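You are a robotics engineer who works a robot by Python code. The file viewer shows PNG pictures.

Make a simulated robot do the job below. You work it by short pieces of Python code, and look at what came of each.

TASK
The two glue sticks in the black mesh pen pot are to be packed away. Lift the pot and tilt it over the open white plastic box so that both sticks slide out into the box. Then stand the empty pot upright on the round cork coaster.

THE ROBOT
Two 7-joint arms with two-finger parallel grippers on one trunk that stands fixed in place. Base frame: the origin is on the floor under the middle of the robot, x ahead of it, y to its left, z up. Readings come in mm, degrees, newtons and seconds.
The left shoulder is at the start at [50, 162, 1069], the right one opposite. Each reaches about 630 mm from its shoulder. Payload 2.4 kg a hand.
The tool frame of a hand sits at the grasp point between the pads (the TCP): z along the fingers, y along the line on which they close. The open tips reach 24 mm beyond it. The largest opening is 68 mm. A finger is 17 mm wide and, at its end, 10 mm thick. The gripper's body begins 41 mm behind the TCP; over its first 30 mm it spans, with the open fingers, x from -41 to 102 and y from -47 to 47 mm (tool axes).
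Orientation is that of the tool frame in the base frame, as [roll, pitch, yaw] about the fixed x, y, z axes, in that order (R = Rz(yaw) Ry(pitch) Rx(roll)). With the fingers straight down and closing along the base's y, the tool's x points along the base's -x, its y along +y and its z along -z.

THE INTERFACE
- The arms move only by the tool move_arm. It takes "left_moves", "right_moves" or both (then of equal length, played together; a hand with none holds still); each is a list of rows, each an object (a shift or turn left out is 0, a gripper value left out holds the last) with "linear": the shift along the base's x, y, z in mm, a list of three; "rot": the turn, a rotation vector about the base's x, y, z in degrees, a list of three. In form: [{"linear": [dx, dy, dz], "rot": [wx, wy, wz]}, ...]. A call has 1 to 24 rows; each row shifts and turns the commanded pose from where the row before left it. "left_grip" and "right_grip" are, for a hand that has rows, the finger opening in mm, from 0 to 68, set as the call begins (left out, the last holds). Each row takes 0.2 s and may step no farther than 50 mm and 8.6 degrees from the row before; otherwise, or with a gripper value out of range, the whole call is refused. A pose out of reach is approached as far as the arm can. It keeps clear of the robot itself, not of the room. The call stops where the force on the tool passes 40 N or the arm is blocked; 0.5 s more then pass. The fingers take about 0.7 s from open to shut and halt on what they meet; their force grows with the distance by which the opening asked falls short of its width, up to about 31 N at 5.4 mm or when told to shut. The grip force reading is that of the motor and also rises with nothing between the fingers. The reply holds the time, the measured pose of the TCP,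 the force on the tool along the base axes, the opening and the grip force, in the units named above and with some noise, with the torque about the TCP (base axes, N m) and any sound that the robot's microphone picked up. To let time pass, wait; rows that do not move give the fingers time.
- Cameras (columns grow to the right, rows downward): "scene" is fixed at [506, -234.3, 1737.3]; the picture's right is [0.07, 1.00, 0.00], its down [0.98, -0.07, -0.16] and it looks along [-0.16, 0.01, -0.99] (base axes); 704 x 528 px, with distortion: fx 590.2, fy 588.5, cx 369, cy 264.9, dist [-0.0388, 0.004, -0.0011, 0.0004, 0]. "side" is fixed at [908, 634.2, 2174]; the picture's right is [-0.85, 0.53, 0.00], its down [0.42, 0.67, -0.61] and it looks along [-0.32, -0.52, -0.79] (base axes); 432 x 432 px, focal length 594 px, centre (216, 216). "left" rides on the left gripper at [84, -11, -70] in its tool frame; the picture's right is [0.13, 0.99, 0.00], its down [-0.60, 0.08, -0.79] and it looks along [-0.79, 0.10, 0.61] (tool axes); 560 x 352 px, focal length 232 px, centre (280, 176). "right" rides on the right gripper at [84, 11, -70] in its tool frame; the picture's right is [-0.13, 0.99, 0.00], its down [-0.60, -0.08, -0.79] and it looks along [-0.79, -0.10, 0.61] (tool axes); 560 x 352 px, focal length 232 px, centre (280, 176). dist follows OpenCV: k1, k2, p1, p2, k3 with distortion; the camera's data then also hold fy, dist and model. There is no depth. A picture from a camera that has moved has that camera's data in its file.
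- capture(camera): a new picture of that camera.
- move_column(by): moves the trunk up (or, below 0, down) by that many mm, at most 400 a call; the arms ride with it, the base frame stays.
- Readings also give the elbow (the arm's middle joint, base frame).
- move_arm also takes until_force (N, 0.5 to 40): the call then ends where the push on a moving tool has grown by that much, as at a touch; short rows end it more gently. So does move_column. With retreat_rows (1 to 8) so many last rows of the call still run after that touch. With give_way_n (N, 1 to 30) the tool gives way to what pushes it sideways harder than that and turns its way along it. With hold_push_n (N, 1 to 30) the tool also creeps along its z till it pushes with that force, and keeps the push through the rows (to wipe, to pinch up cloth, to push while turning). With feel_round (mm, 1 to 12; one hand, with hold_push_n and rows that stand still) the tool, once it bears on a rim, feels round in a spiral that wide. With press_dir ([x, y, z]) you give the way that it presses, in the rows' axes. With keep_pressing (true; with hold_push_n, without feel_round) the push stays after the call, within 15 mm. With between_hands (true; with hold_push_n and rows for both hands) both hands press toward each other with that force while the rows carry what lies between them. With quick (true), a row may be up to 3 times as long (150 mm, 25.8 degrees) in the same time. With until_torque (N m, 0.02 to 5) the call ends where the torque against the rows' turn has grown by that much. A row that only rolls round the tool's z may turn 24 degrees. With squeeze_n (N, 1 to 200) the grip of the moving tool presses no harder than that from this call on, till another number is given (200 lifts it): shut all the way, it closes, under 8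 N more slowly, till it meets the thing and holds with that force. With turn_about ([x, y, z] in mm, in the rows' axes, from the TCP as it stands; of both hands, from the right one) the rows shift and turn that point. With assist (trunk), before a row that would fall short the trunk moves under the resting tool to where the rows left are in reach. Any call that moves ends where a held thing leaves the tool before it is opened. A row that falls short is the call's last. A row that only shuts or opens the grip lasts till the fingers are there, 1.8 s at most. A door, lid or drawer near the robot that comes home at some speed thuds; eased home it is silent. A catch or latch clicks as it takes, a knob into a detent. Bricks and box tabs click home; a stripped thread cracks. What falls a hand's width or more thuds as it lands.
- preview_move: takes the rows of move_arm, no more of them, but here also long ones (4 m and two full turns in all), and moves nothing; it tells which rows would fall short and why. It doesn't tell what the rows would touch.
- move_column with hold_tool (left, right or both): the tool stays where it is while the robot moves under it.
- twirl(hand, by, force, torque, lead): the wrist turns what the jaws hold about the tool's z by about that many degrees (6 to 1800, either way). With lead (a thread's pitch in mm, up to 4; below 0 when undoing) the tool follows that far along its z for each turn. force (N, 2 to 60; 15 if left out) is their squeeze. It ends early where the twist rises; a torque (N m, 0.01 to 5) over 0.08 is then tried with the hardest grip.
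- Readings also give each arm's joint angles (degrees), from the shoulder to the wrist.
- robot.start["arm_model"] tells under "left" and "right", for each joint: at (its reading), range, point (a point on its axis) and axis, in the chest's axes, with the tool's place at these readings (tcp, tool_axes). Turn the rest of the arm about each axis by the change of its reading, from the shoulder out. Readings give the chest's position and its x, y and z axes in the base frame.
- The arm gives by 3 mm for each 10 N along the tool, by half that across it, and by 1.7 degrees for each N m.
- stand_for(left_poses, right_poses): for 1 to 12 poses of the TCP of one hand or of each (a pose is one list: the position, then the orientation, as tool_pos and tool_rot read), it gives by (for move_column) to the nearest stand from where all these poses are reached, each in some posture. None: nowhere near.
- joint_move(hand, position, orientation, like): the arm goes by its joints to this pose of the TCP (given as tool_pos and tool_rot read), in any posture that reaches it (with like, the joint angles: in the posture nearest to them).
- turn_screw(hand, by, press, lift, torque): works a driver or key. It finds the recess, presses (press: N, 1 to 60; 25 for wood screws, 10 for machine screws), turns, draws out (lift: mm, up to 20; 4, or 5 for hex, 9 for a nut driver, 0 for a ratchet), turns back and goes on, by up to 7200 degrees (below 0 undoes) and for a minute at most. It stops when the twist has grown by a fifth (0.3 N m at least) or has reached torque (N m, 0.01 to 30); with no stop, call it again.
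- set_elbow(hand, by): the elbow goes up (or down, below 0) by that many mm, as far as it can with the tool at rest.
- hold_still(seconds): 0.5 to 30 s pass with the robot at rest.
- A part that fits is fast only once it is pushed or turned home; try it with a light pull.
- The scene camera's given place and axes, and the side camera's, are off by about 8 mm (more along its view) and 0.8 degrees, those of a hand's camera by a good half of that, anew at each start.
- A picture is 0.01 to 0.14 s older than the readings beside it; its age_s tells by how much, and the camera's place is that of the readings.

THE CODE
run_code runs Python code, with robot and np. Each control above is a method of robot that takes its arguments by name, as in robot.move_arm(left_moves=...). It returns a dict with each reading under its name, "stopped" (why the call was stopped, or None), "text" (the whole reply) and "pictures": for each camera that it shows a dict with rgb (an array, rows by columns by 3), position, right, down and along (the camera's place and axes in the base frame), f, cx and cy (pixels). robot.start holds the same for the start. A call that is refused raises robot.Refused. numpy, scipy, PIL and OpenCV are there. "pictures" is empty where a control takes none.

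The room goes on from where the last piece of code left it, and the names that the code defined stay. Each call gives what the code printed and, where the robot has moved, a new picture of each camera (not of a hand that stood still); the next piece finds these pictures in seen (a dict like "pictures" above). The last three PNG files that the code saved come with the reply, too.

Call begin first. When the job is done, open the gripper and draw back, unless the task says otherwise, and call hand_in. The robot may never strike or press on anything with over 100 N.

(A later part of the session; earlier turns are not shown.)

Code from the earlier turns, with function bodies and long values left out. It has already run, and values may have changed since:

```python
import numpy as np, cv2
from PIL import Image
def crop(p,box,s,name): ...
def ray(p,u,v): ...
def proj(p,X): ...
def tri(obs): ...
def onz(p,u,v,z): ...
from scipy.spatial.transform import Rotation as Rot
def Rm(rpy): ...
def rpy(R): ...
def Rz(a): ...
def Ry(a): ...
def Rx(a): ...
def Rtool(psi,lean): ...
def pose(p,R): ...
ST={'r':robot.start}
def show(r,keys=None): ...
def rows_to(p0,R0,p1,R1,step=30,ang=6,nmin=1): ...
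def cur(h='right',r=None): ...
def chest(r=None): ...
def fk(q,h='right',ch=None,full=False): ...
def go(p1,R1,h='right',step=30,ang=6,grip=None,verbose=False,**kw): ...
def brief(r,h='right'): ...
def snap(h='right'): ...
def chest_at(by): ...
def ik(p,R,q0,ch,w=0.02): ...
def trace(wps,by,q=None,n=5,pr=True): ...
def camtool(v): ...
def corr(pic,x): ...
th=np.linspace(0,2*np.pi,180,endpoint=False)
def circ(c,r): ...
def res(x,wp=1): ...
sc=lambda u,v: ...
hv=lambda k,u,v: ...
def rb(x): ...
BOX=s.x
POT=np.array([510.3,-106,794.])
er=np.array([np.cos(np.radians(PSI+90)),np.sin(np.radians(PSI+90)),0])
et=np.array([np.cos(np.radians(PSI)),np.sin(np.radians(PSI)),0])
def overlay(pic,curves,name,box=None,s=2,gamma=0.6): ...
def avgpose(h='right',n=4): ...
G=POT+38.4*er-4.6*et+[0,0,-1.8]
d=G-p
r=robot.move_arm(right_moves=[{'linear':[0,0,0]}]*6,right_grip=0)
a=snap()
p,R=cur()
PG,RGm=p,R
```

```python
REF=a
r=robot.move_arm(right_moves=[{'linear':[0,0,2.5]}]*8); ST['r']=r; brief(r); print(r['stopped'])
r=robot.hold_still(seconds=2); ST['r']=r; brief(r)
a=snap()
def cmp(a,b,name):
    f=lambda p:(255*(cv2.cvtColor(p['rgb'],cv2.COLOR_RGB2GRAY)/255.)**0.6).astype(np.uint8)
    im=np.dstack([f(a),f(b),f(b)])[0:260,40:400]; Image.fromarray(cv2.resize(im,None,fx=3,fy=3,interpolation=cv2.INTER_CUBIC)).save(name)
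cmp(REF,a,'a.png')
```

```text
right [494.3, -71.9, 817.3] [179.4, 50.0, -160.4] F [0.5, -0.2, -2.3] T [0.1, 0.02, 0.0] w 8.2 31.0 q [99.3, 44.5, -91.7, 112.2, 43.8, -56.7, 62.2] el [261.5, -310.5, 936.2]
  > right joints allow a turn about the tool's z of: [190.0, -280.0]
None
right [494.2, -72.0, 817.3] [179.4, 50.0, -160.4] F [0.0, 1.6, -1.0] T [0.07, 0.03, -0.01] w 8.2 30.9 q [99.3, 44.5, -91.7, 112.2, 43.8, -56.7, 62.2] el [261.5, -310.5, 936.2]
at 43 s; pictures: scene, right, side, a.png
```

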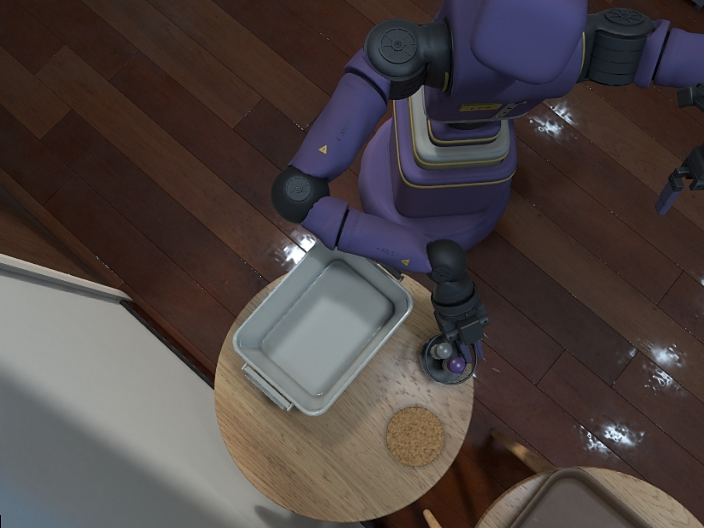

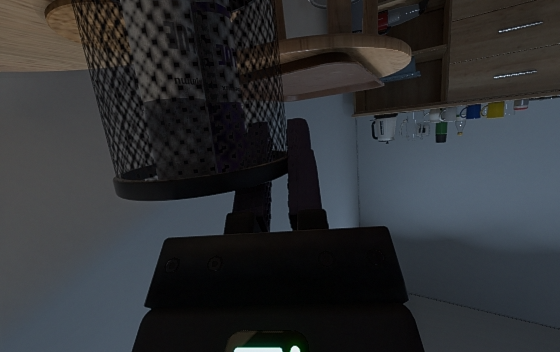

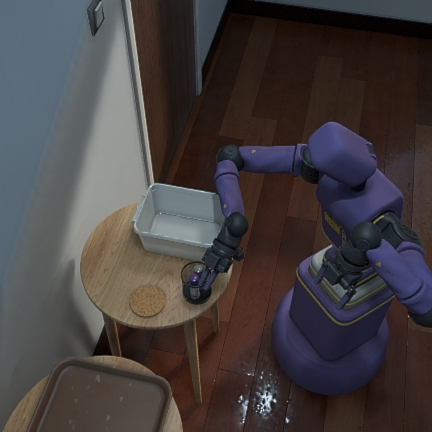

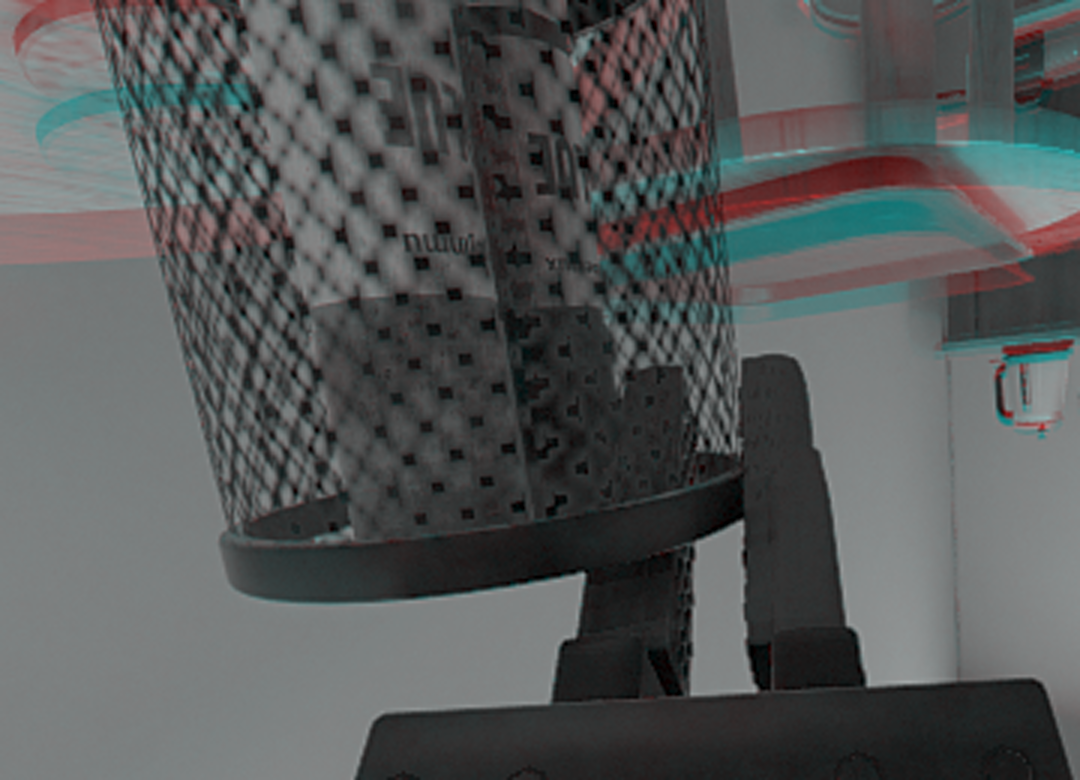

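```python
from scipy.spatial import cKDTree
RT=Rtool(0,50)                       # tool in the pot frame
POTg=POT+np.array([-0.3,2.5,0])
ct=RGm.T@(POTg-PG); print('rim centre in tool',ct.round(1))
def tool_of(w):
    Rp=Rz(w[3])@Ry(w[4])@Rz(w[5]); R=Rp@RT
    return np.array(w[:3],float)-R@ct,R
# point clouds in the tool frame
potp=np.array([[42*np.cos(a),42*np.sin(a),-h] for a in th[::6] for h in np.linspace(0,105,12)])@RT+ct
def boxpts(x,y,z,s=8):
    g=np.array(np.meshgrid(*[np.linspace(a,b,int((b-a)/s)+2) for a,b in (x,y,z)])).reshape(3,-1).T; return g
handp=np.vstack([boxpts((-9,9),(-18,18),(-41,24)),boxpts((-41,41),(-47,47),(-110,-41)),boxpts((41,104),(-15,37),(-110,-50)),
   np.array([[48*np.cos(a),48*np.sin(a),-h] for a in th[::6] for h in np.linspace(110,215,12)])])
cx,cy,an,Lh,Wh,zr=BOX; ub=np.array([np.cos(np.radians(an)),np.sin(np.radians(an)),0]); wb=np.array([-ub[1],ub[0],0]); BC=np.array([cx,cy,0])
def rrect(L_,W_,r,z):
    o=[]
    for sx,sy,a0 in [(1,1,0),(-1,1,90),(-1,-1,180),(1,-1,270)]:
        for a in np.radians(a0+np.linspace(0,90,8)): o.append([sx*(L_-r)+r*np.cos(a),sy*(W_-r)+r*np.sin(a)])
    o=np.array(o+[o[0]]); q=[]
    for a,b in zip(o[:-1],o[1:]):
        for s in np.arange(0,1,4/max(4,np.linalg.norm(b-a))): q.append(a+(b-a)*s)
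    q=np.array(q); return BC+q[:,:1]*ub+q[:,1:]*wb+[0,0,z]
bp=[rrect(Lh,Wh,25,819),rrect(Lh+18,55,5,819)]; bp[1]=bp[1][np.abs((bp[1]-BC)@ub)>Lh]
for f in np.linspace(0,1,20): bp.append(rrect((Lh-8)*(1-f)+102*f,(Wh-8)*(1-f)+70*f,20,819*(1-f)+696*f))
tree=cKDTree(np.vstack(bp))
def clear(p,R): return tree.query(potp@R.T+p)[0].min(),tree.query(handp@R.T+p)[0].min()
def bx(s,l,z): return list(BC-s*ub+l*wb+[0,0,z])
p,R=cur(); c=p+R@ct
W=[list(c)+[20,0,0],[510,-104,955,20,0,0],[462,-270,955,30,10,0],bx(-5,0,945)+[45,45,0],bx(-5,0,935)+[135,50,10],bx(-10,0,895)+[135,80,15],bx(-12,0,872)+[135,95,15],bx(-15,0,856)+[135,108,15],bx(-20,0,847)+[135,118,15],bx(-25,0,852)+[135,125,15],bx(-30,0,868)+[135,135,15]]
q=np.array(ST['r']['right_joint angles']); ch=chest()
for a,b in zip(W[:-1],W[1:]):
    m=[];we=0
    for s in np.linspace(0,1,7)[1:]:
        w=np.array(a)*(1-s)+np.array(b)*s; pp,RR=tool_of(w); m.append(clear(pp,RR)); q,e=ik(pp,RR,q,ch); we=max(we,e)
    print(np.round(b),'clear',np.min(m,0).round(),'err %.1f'%we,q.round(),fk(q,'right',ch,True)[2][3].round())
def path_rows(ws,step=20,ang=5):
    rows=[]
    for a,b in zip(ws[:-1],ws[1:]):
        a=np.array(a,float);b=np.array(b,float)
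        fine=[tool_of(a+(b-a)*s) for s in np.linspace(0,1,21)]
        dl=sum(np.linalg.norm(y[0]-x[0]) for x,y in zip(fine[:-1],fine[1:])); da=sum(np.degrees(Rot.from_matrix(y[1]@x[1].T).magnitude()) for x,y in zip(fine[:-1],fine[1:]))
        n=int(np.ceil(max(dl/step,da/ang,1)))
        ps=[tool_of(a+(b-a)*s) for s in np.linspace(0,1,n+1)]
        for x,y in zip(ps[:-1],ps[1:]): rows.append({'linear':(y[0]-x[0]).tolist(),'rot':Rot.from_matrix(y[1]@x[1].T).as_rotvec(degrees=True).tolist()})
    return rows
rows=path_rows(W,step=100,ang=20); print(len(rows)); print(robot.preview_move(right_moves=rows)['text'])
```

```text
rim centre in tool [ -4.4 -35.5   2.2]
[ 510 -104  955   20    0    0] clear [50. 31.] err 0.0 [117.  42. -82. 105.  69. -69.  49.] [ 261. -300. 1003.]
[ 462 -270  955   30   10    0] clear [26. 91.] err 0.0 [117.  72. -76. 102.  99. -77.   3.] [ 166. -380.  981.]
[ 445. -303.  945.   45.   45.    0.] clear [ 45. 117.] err 0.0 [ 132.   57.  -94.   78.  104. -108.  -21.] [ 207. -346. 1023.]
[ 445. -303.  935.  135.   50.   10.] clear [ 37. 106.] err 0.0 [ 141.   47. -119.   59.  106. -109. -135.] [ 222. -320. 1050.]
[ 448. -306.  895.  135.   80.   15.] clear [19. 75.] err 0.0 [ 143.   59. -121.   98.   78.  -98. -110.] [ 191. -353. 1033.]
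[ 450. -308.  872.  135.   95.   15.] clear [18. 57.] err 0.0 [ 136.   63. -120.  112.   59.  -98.  -97.] [ 188. -363. 1012.]
[ 452. -310.  856.  135.  108.   15.] clear [21. 46.] err 0.0 [ 130.   63. -121.  119.   42. -101.  -86.] [ 192. -364.  996.]
[ 455. -313.  847.  135.  118.   15.] clear [25. 30.] err 0.0 [ 123.   63. -122.  121.   28. -105.  -80.] [ 199. -363.  983.]
[ 459. -317.  852.  135.  125.   15.] clear [29. 28.] err 0.0 [ 120.   62. -122.  121.   20. -108.  -78.] [ 202. -362.  975.]
[ 462. -321.  868.  135.  135.   15.] clear [40. 22.] err 0.0 [ 116.   62. -121.  121.    8. -112.  -78.] [ 204. -362.  968.]
18
every row is in reach
at 43 s; pictures: scene, side
```

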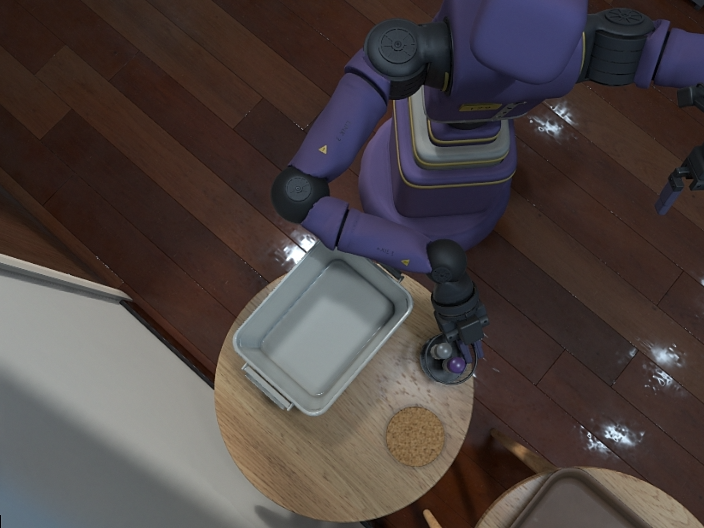

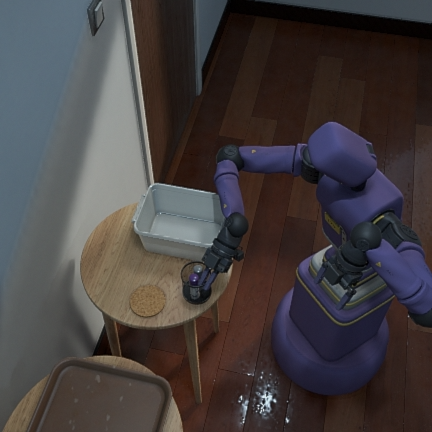

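```python
def play(rows,**kw):
    for i in range(0,len(rows),24):
        r=robot.move_arm(right_moves=rows[i:i+24],**kw); ST['r']=r
        if r['stopped']: print('STOPPED',r['stopped']); brief(r); return False
    brief(r); return True
def potstate():
    p,R=cur(); Rp=R@RT.T; c=p+R@ct
    print('rim centre',c.round(1),'tilt %.1f'%np.degrees(np.arccos(Rp[2,2])),'clear',np.round(clear(p,R)))
ok=play(path_rows(W[0:2],step=12,ang=3)); potstate()
if ok: ok=play(path_rows(W[1:3],step=12,ang=3)); potstate()
a=snap(); cmp(REF,a,'a.png')
```

```text
right [490.8, -71.0, 950.2] [179.5, 50.0, -160.3] F [0.1, 0.1, -0.6] T [0.05, 0.07, 0.03] w 8.2 31.1 q [117.9, 42.1, -82.9, 106.6, 69.3, -68.5, 50.1] el [260.3, -302.7, 1003.9]
  > right joints allow a turn about the tool's z of: [130.0, -220.0]
rim centre [ 507.3 -102.8  952. ] tilt 0.3 clear [57. 92.]
right [439.3, -240.5, 952.8] [179.6, 39.7, -150.1] F [-0.3, 0.1, -2.1] T [0.05, 0.0, 0.0] w 8.2 31.2 q [120.0, 72.0, -78.5, 102.5, 100.0, -76.2, 3.7] el [165.7, -377.3, 983.9]
  > right joints allow a turn about the tool's z of: [170.0, -170.0]
rim centre [ 461.3 -268.8  953.7] tilt 10.3 clear [ 37. 106.]
at 50 s; pictures: scene, right, side, a.png
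```

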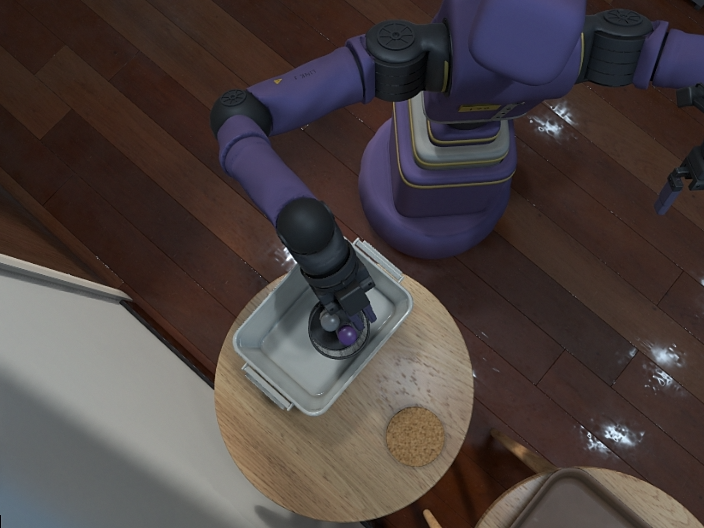

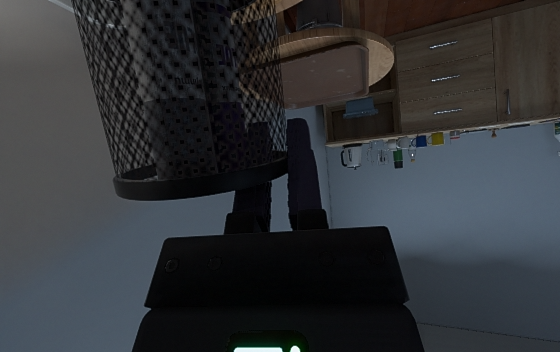

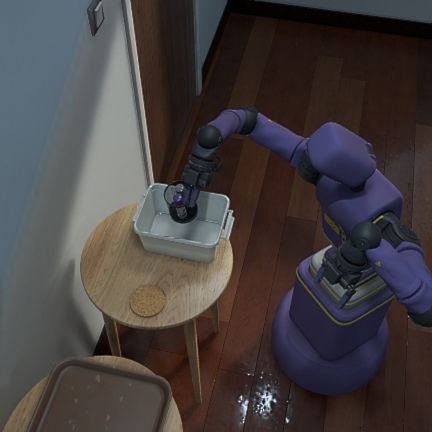

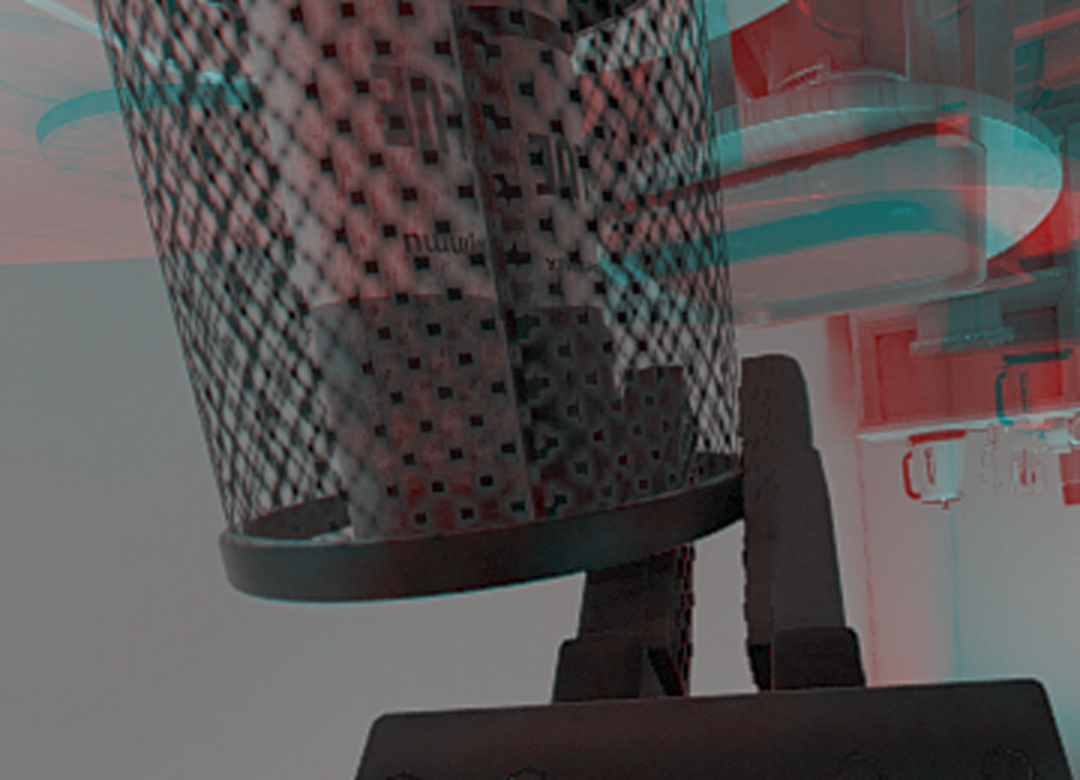

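```python
ok=play(path_rows(W[2:4],step=12,ang=3)); potstate()
if ok: ok=play(path_rows(W[3:5],step=12,ang=4)); potstate()
a=snap(); cmp(REF,a,'a.png')
```

```text
right [414.1, -279.0, 945.5] [179.9, 5.1, -135.4] F [-0.5, 0.1, -2.2] T [0.05, -0.01, 0.01] w 8.2 30.4 q [124.9, 57.5, -84.2, 80.4, 100.4, -111.5, -18.4] el [209.3, -348.5, 1010.6]
  > right joints allow a turn about the tool's z of: [190.0, -150.0]
rim centre [ 442.3 -301.   943.6] tilt 44.9 clear [ 44. 120.]
right [424.8, -332.8, 940.8] [172.1, 0.6, -38.8] F [-0.6, 0.3, -1.7] T [0.0, 0.05, -0.02] w 8.2 30.8 q [136.7, 48.8, -110.0, 60.2, 100.7, -112.5, -133.2] el [223.8, -327.6, 1041.8]
  > right joints allow a turn about the tool's z of: [310.0, -30.0]
rim centre [ 443.1 -302.8  933.8] tilt 49.9 clear [ 54. 105.]
at 60 s; pictures: scene, right, side, a.png
```

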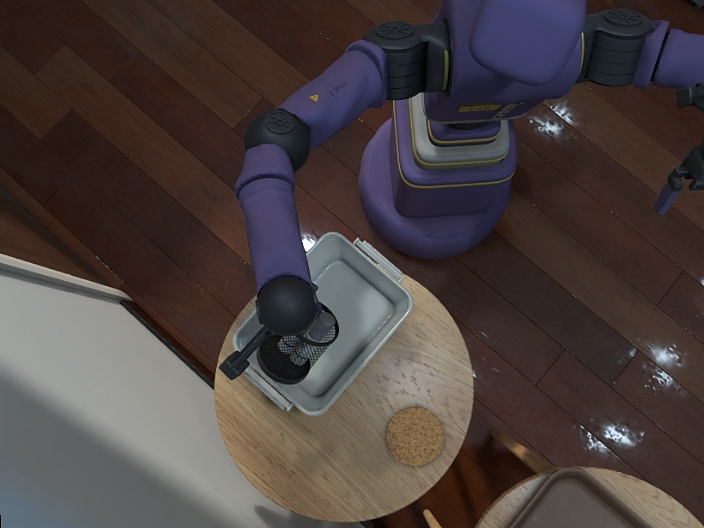

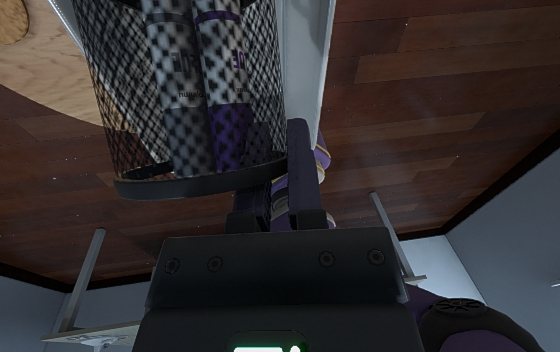

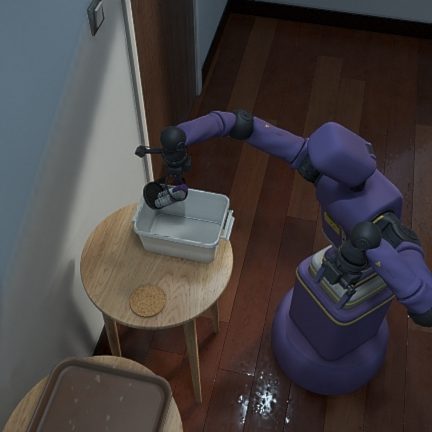

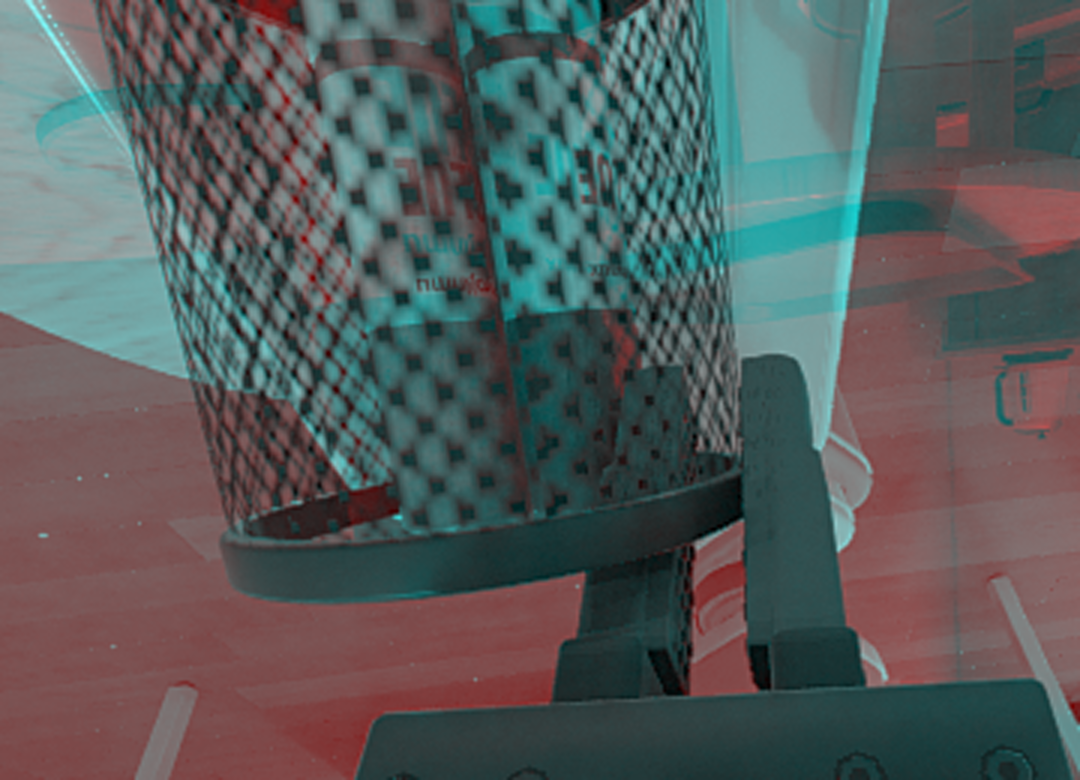

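```python
ok=play(path_rows(W[4:7],step=8,ang=2.5),until_force=8); potstate()
a=snap(); cmp(REF,a,'a.png')
crop(robot.capture(camera='side')['pictures']['side'],(90,130,270,310),5,'b.png')
crop(robot.capture(camera='scene')['pictures']['scene'],(210,200,450,440),4,'c.png')
```

```text
right [425.1, -330.0, 886.2] [159.5, -43.3, -32.1] F [0.6, 0.6, -2.3] T [0.01, 0.08, 0.03] w 8.2 31.5 q [138.4, 61.9, -121.6, 112.7, 59.8, -98.2, -95.3] el [187.0, -362.5, 1015.0]
  > right joints allow a turn about the tool's z of: [280.0, -80.0]
rim centre [ 448.1 -306.1  872.6] tilt 95.0 clear [21. 58.]
at 65 s; pictures: scene, right, side, a.png, b.png, c.png
```

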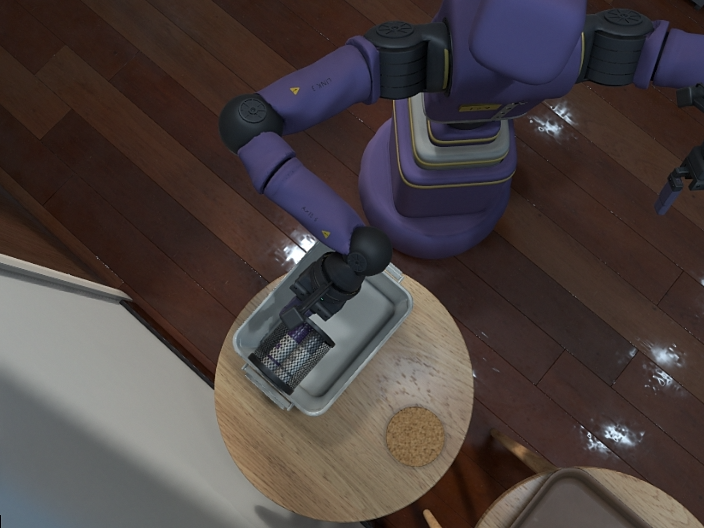

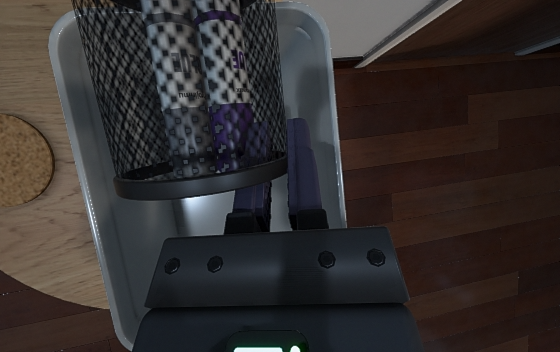

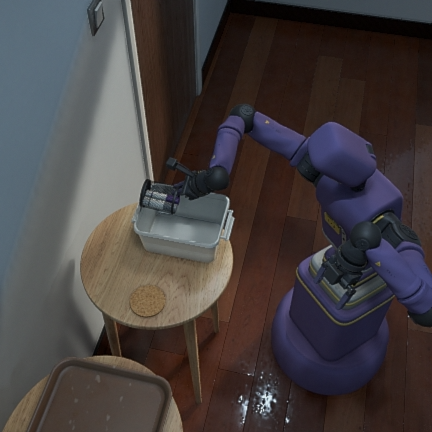

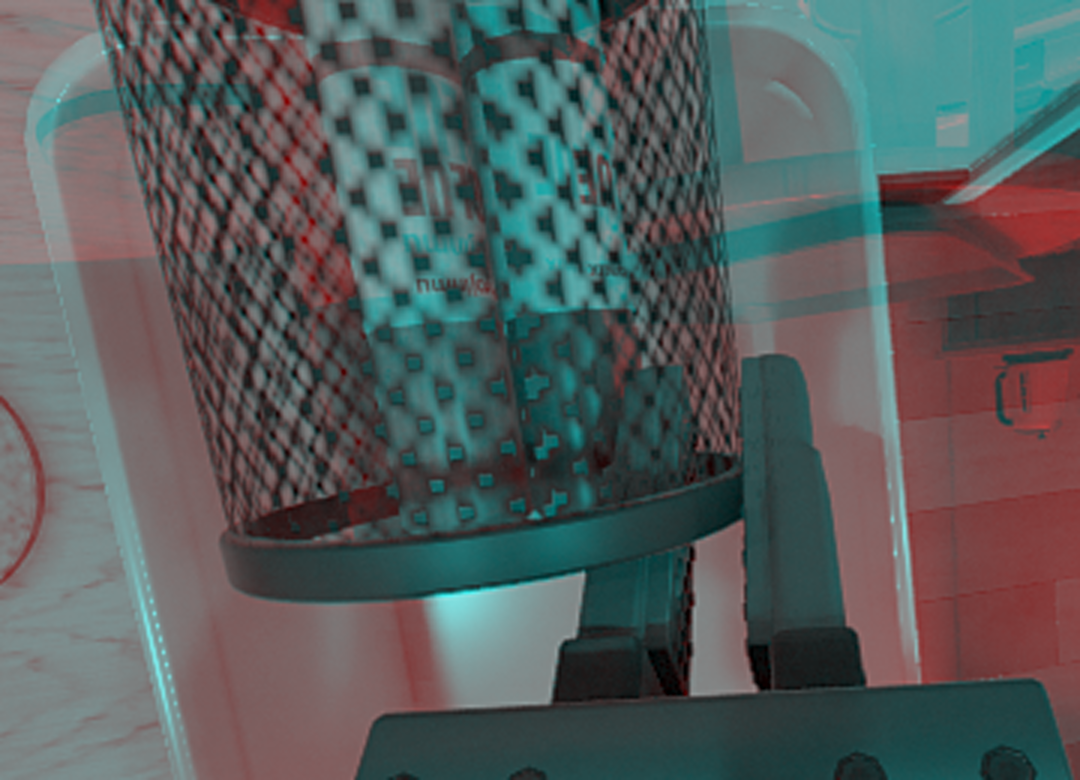

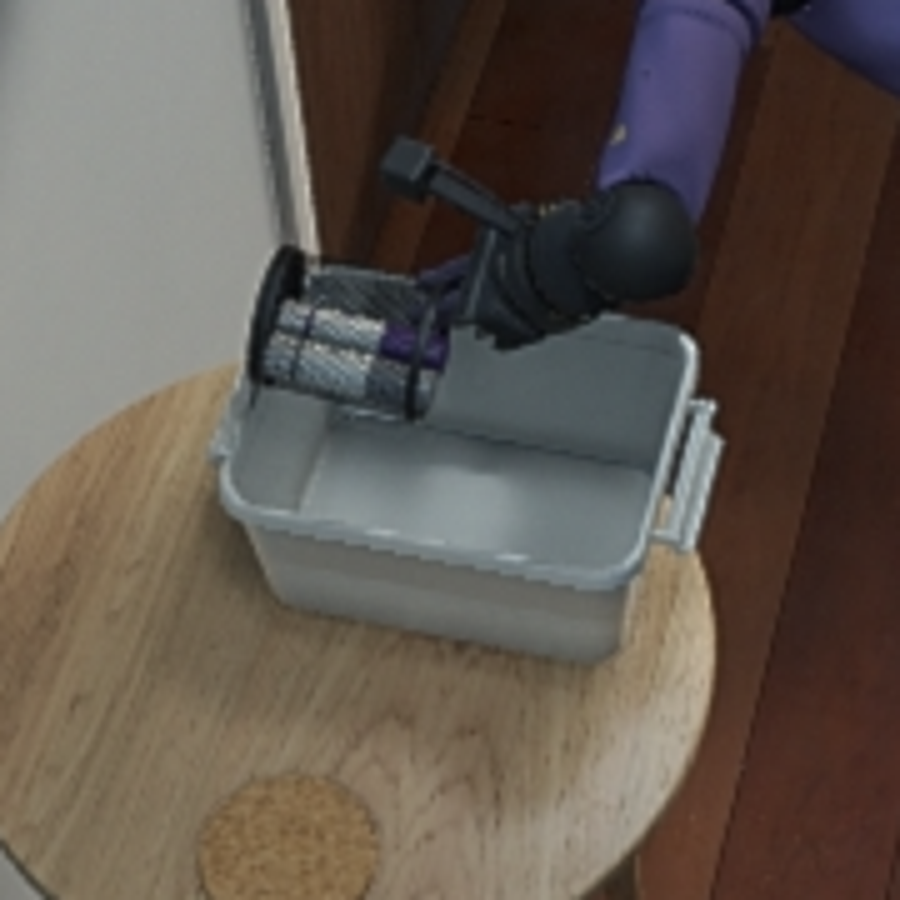

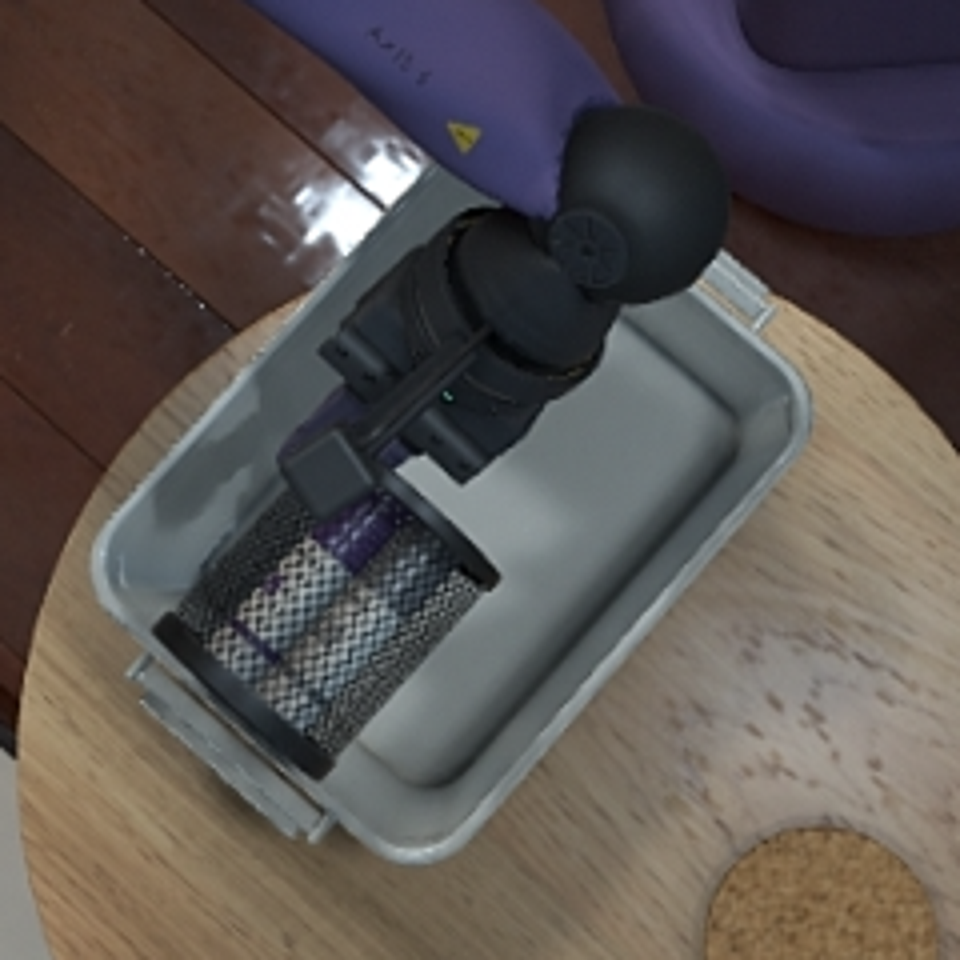

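```python
W7=bx(-10,0,855)+[135,103,17]; W8=bx(-12,0,844)+[135,111,18]
for w in (W7,W8): print(np.round(clear(*tool_of(w))))
ok=play(path_rows([W[6],W7,W8],step=3,ang=1),until_force=8); potstate()
r=robot.hold_still(seconds=1); ST['r']=r; brief(r)
crop(robot.capture(camera='side')['pictures']['side'],(90,130,270,310),5,'b.png')
crop(robot.capture(camera='scene')['pictures']['scene'],(210,200,450,440),4,'c.png')
```

```text
[17. 46.]
[19. 39.]
right [421.7, -327.8, 856.0] [147.0, -57.9, -23.1] F [0.3, -0.1, -1.9] T [0.01, 0.11, 0.01] w 8.2 31.2 q [132.0, 58.4, -130.0, 120.6, 40.7, -103.1, -78.7] el [205.6, -355.8, 1002.3]
  > right joints allow a turn about the tool's z of: [270.0, -100.0]
rim centre [ 447.3 -307.6  841. ] tilt 111.3 clear [17. 36.]
right [421.6, -327.6, 856.1] [146.9, -58.0, -23.1] F [0.0, -0.8, -1.5] T [0.04, 0.07, -0.01] w 8.2 31.1 q [132.0, 58.4, -130.0, 120.7, 40.6, -103.1, -78.7] el [204.4, -356.5, 1005.0]
  > heard: thud
at 70 s; pictures: scene, right, side, b.png, c.png
```

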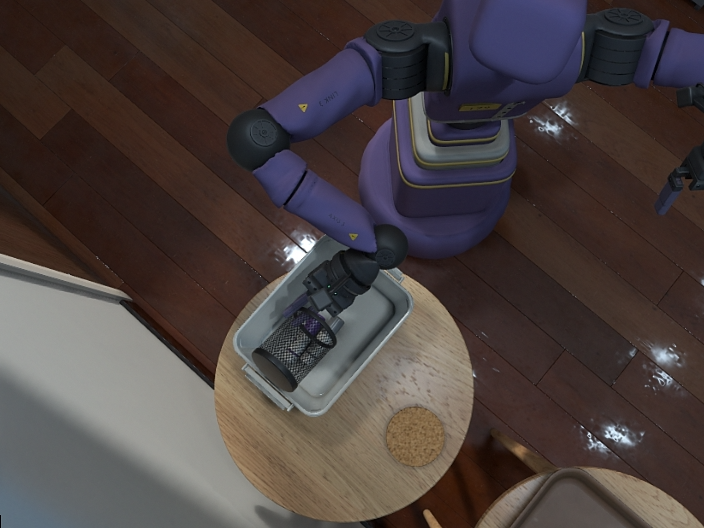

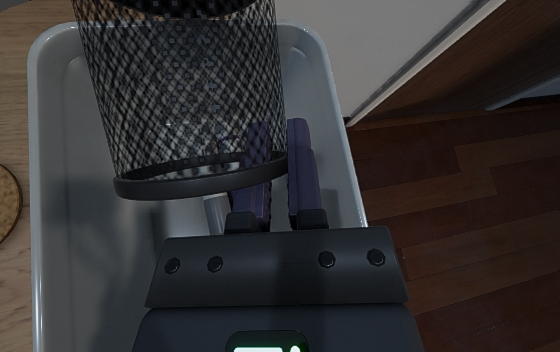

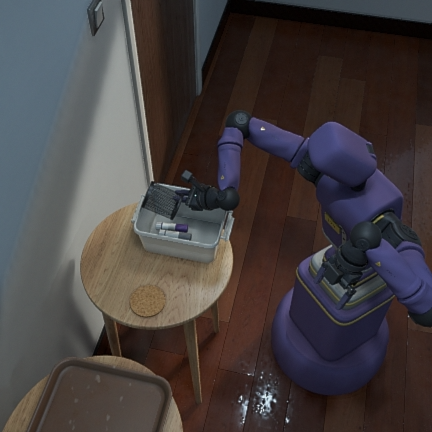

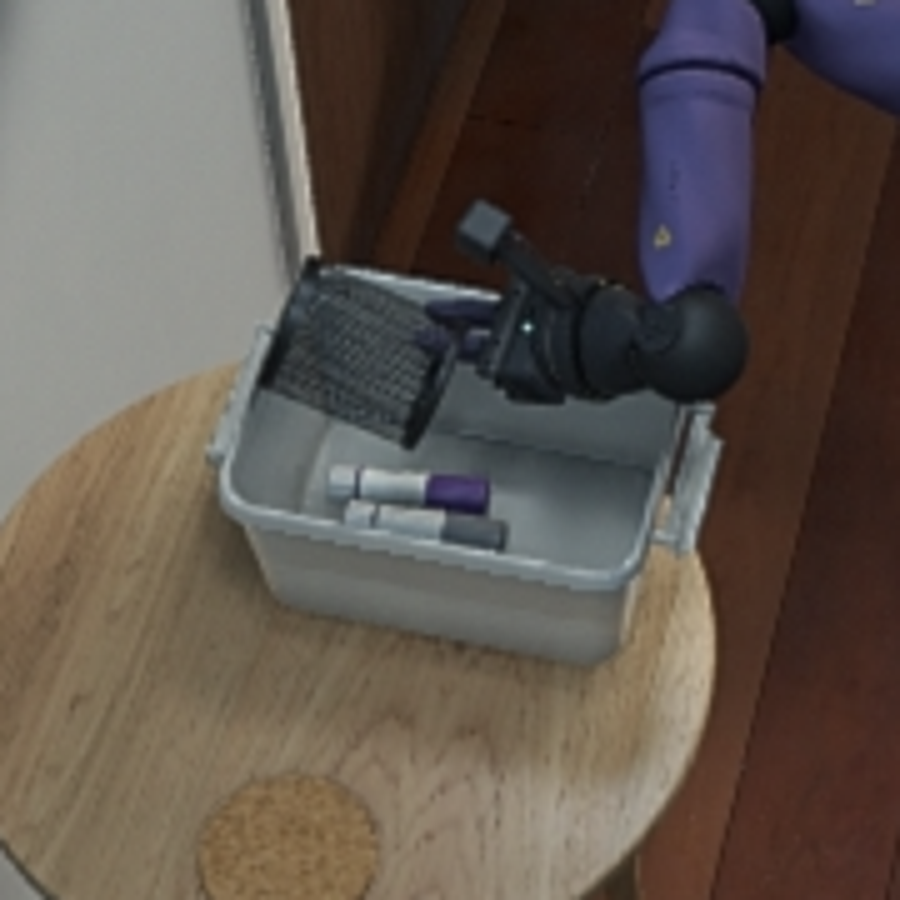

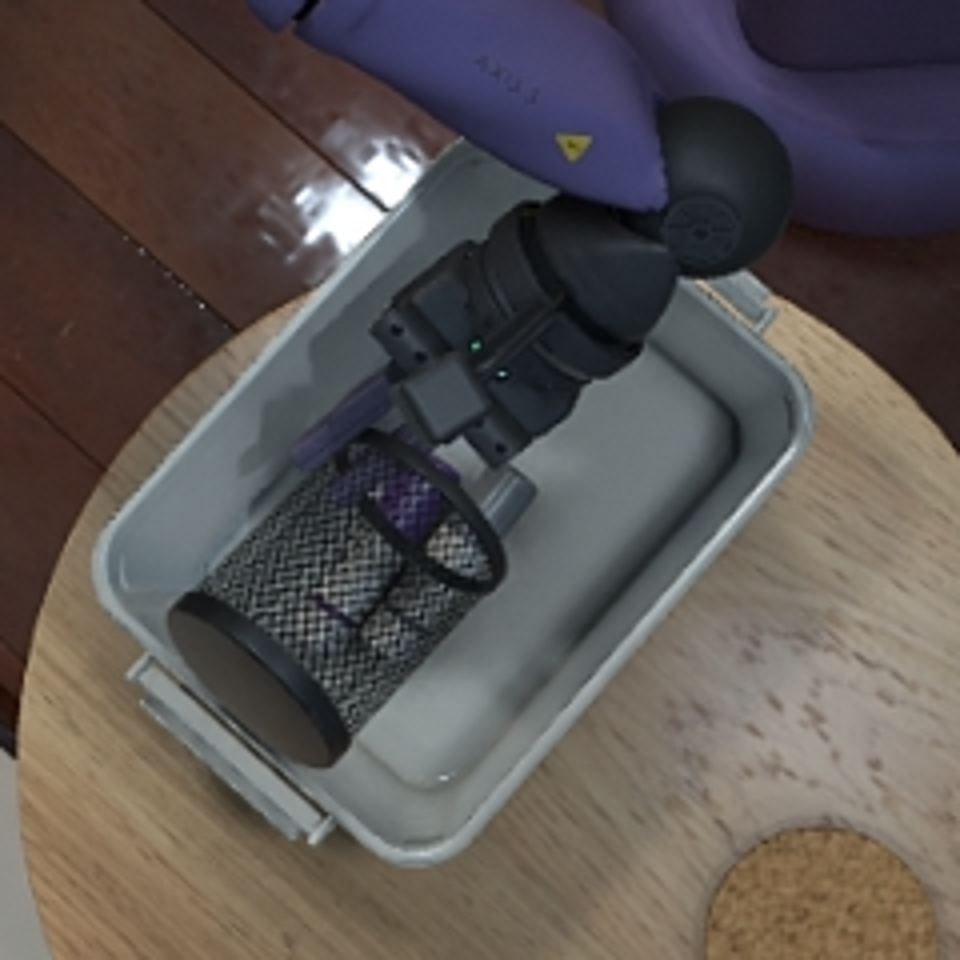

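```python
Wb=[W8,bx(-12,0,885)+[135,105,17],bx(-10,0,905)+[135,80,15],W[4],W[3],W[2]]
ok=play(path_rows(Wb[:4],step=10,ang=3)); potstate()
if ok: ok=play(path_rows(Wb[3:],step=12,ang=5)); potstate()
a=snap(); cmp(REF,a,'a.png')
```

```text
right [424.6, -333.0, 938.3] [172.1, 0.3, -38.6] F [0.1, -0.4, -1.0] T [0.01, 0.04, -0.04] w 8.2 31.5 q [137.4, 48.9, -111.2, 61.0, 101.3, -111.7, -133.0] el [223.1, -330.7, 1037.6]
  > right joints allow a turn about the tool's z of: [310.0, -30.0]
rim centre [ 442.9 -302.9  931.2] tilt 50.2 clear [ 53. 102.]
right [438.0, -242.5, 951.6] [179.8, 40.0, -150.0] F [0.2, -0.1, -0.5] T [0.03, 0.01, 0.0] w 8.1 31.1 q [144.8, 72.0, -109.1, 103.0, 106.5, -67.7, 1.5] el [149.7, -382.5, 1004.1]
  > right joints allow a turn about the tool's z of: [170.0, -170.0]
rim centre [ 460.  -270.8  952.7] tilt 10.0 clear [ 37. 105.]
at 83 s; pictures: scene, right, side, a.png
```

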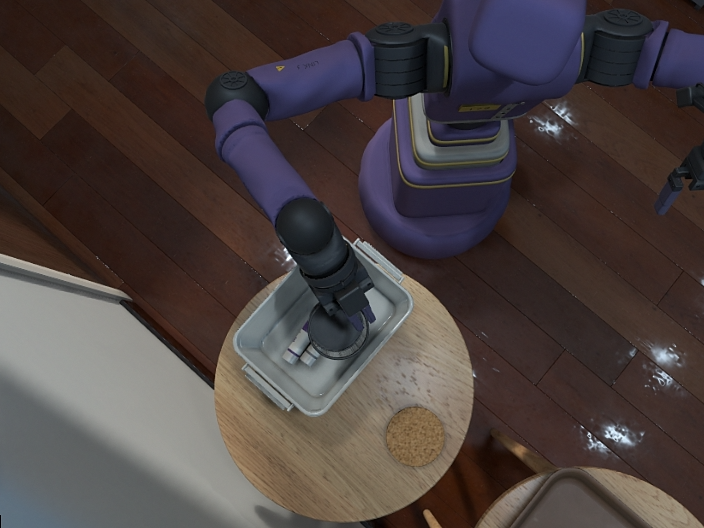

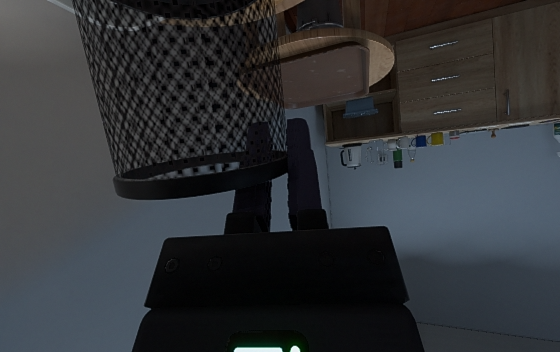

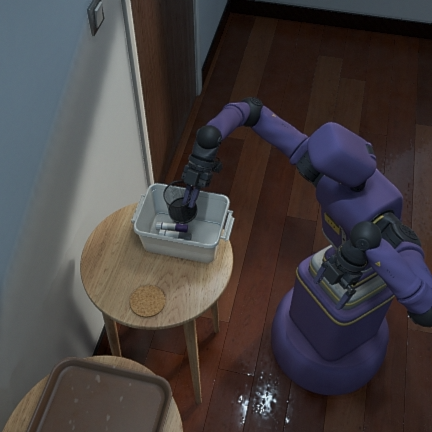

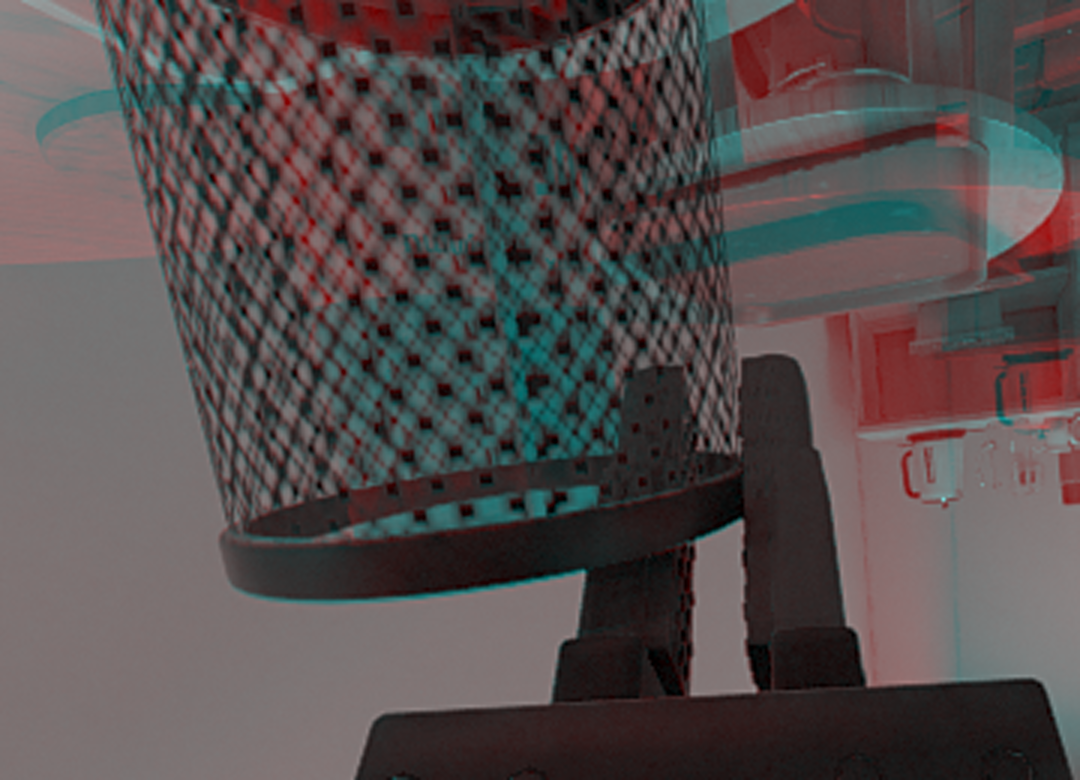

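```python
CO=np.array([640.5,-161.7])
p,R=cur(); c=p+R@ct
Wc=[list(c)+[30,10,0],[560,-150,955,5,0,0],[620,-150,900,0,0,0],[*CO,850,0,0,0],[*CO,795,0,0,0]]
q=np.array(ST['r']['right_joint angles']); ch=chest(); print(ch[0])
for a,b in zip(Wc[:-1],Wc[1:]):
    m=[];we=0
    for s in np.linspace(0,1,7)[1:]:
        w=np.array(a)*(1-s)+np.array(b)*s; pp,RR=tool_of(w); m.append(clear(pp,RR)); q,e=ik(pp,RR,q,ch); we=max(we,e)
    print(np.round(b),'clear',np.min(m,0).round(),'err %.1f'%we,q.round(),fk(q,'right',ch,True)[2][3].round())
t=robot.preview_move(right_moves=path_rows(Wc,step=40,ang=8))['text']; print(t)
if 'every row' in t:
    ok=play(path_rows(Wc[:4],step=12,ang=3)); potstate()
    a=snap()
    overlay(a,[circ([*CO,696],51)[::3]],'a.png')
    crop(robot.capture(camera='side')['pictures']['side'],(90,200,230,340),6,'b.png')
    crop(robot.capture(camera='scene')['pictures']['scene'],(350,370,490,510),6,'c.png')
```

```text
[ 57.6   0.2 950. ]
[ 560 -150  955    5    0    0] clear [24. 89.] err 0.0 [ 132.   35. -107.   87.   75.  -58.   55.] [ 259. -277. 1044.]
[ 620 -150  900    0    0    0] clear [64. 76.] err 0.0 [ 119.   23. -106.   64.   70.  -52.   52.] [ 295. -231. 1005.]
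[ 640. -162.  850.    0.    0.    0.] clear [97. 52.] err 0.0 [ 110.   21. -104.   54.   67.  -46.   48.] [ 304. -221.  971.]
[ 640. -162.  795.    0.    0.    0.] clear [102.  48.] err 0.0 [ 102.   20. -104.   53.   60.  -41.   53.] [ 305. -218.  940.]
every row is in reach
right [635.8, -123.7, 847.7] [179.6, 49.8, 179.9] F [0.1, -0.3, -2.0] T [0.0, 0.03, 0.02] w 8.1 30.8 q [116.6, 18.9, -118.0, 55.3, 77.4, -39.6, 51.2] el [303.5, -219.7, 985.9]
  > right joints allow a turn about the tool's z of: [120.0, -220.0]
rim centre [ 640.5 -159.2  849.5] tilt 0.3 clear [104.  53.]
at 90 s; pictures: scene, right, side, a.png, b.png, c.png
```

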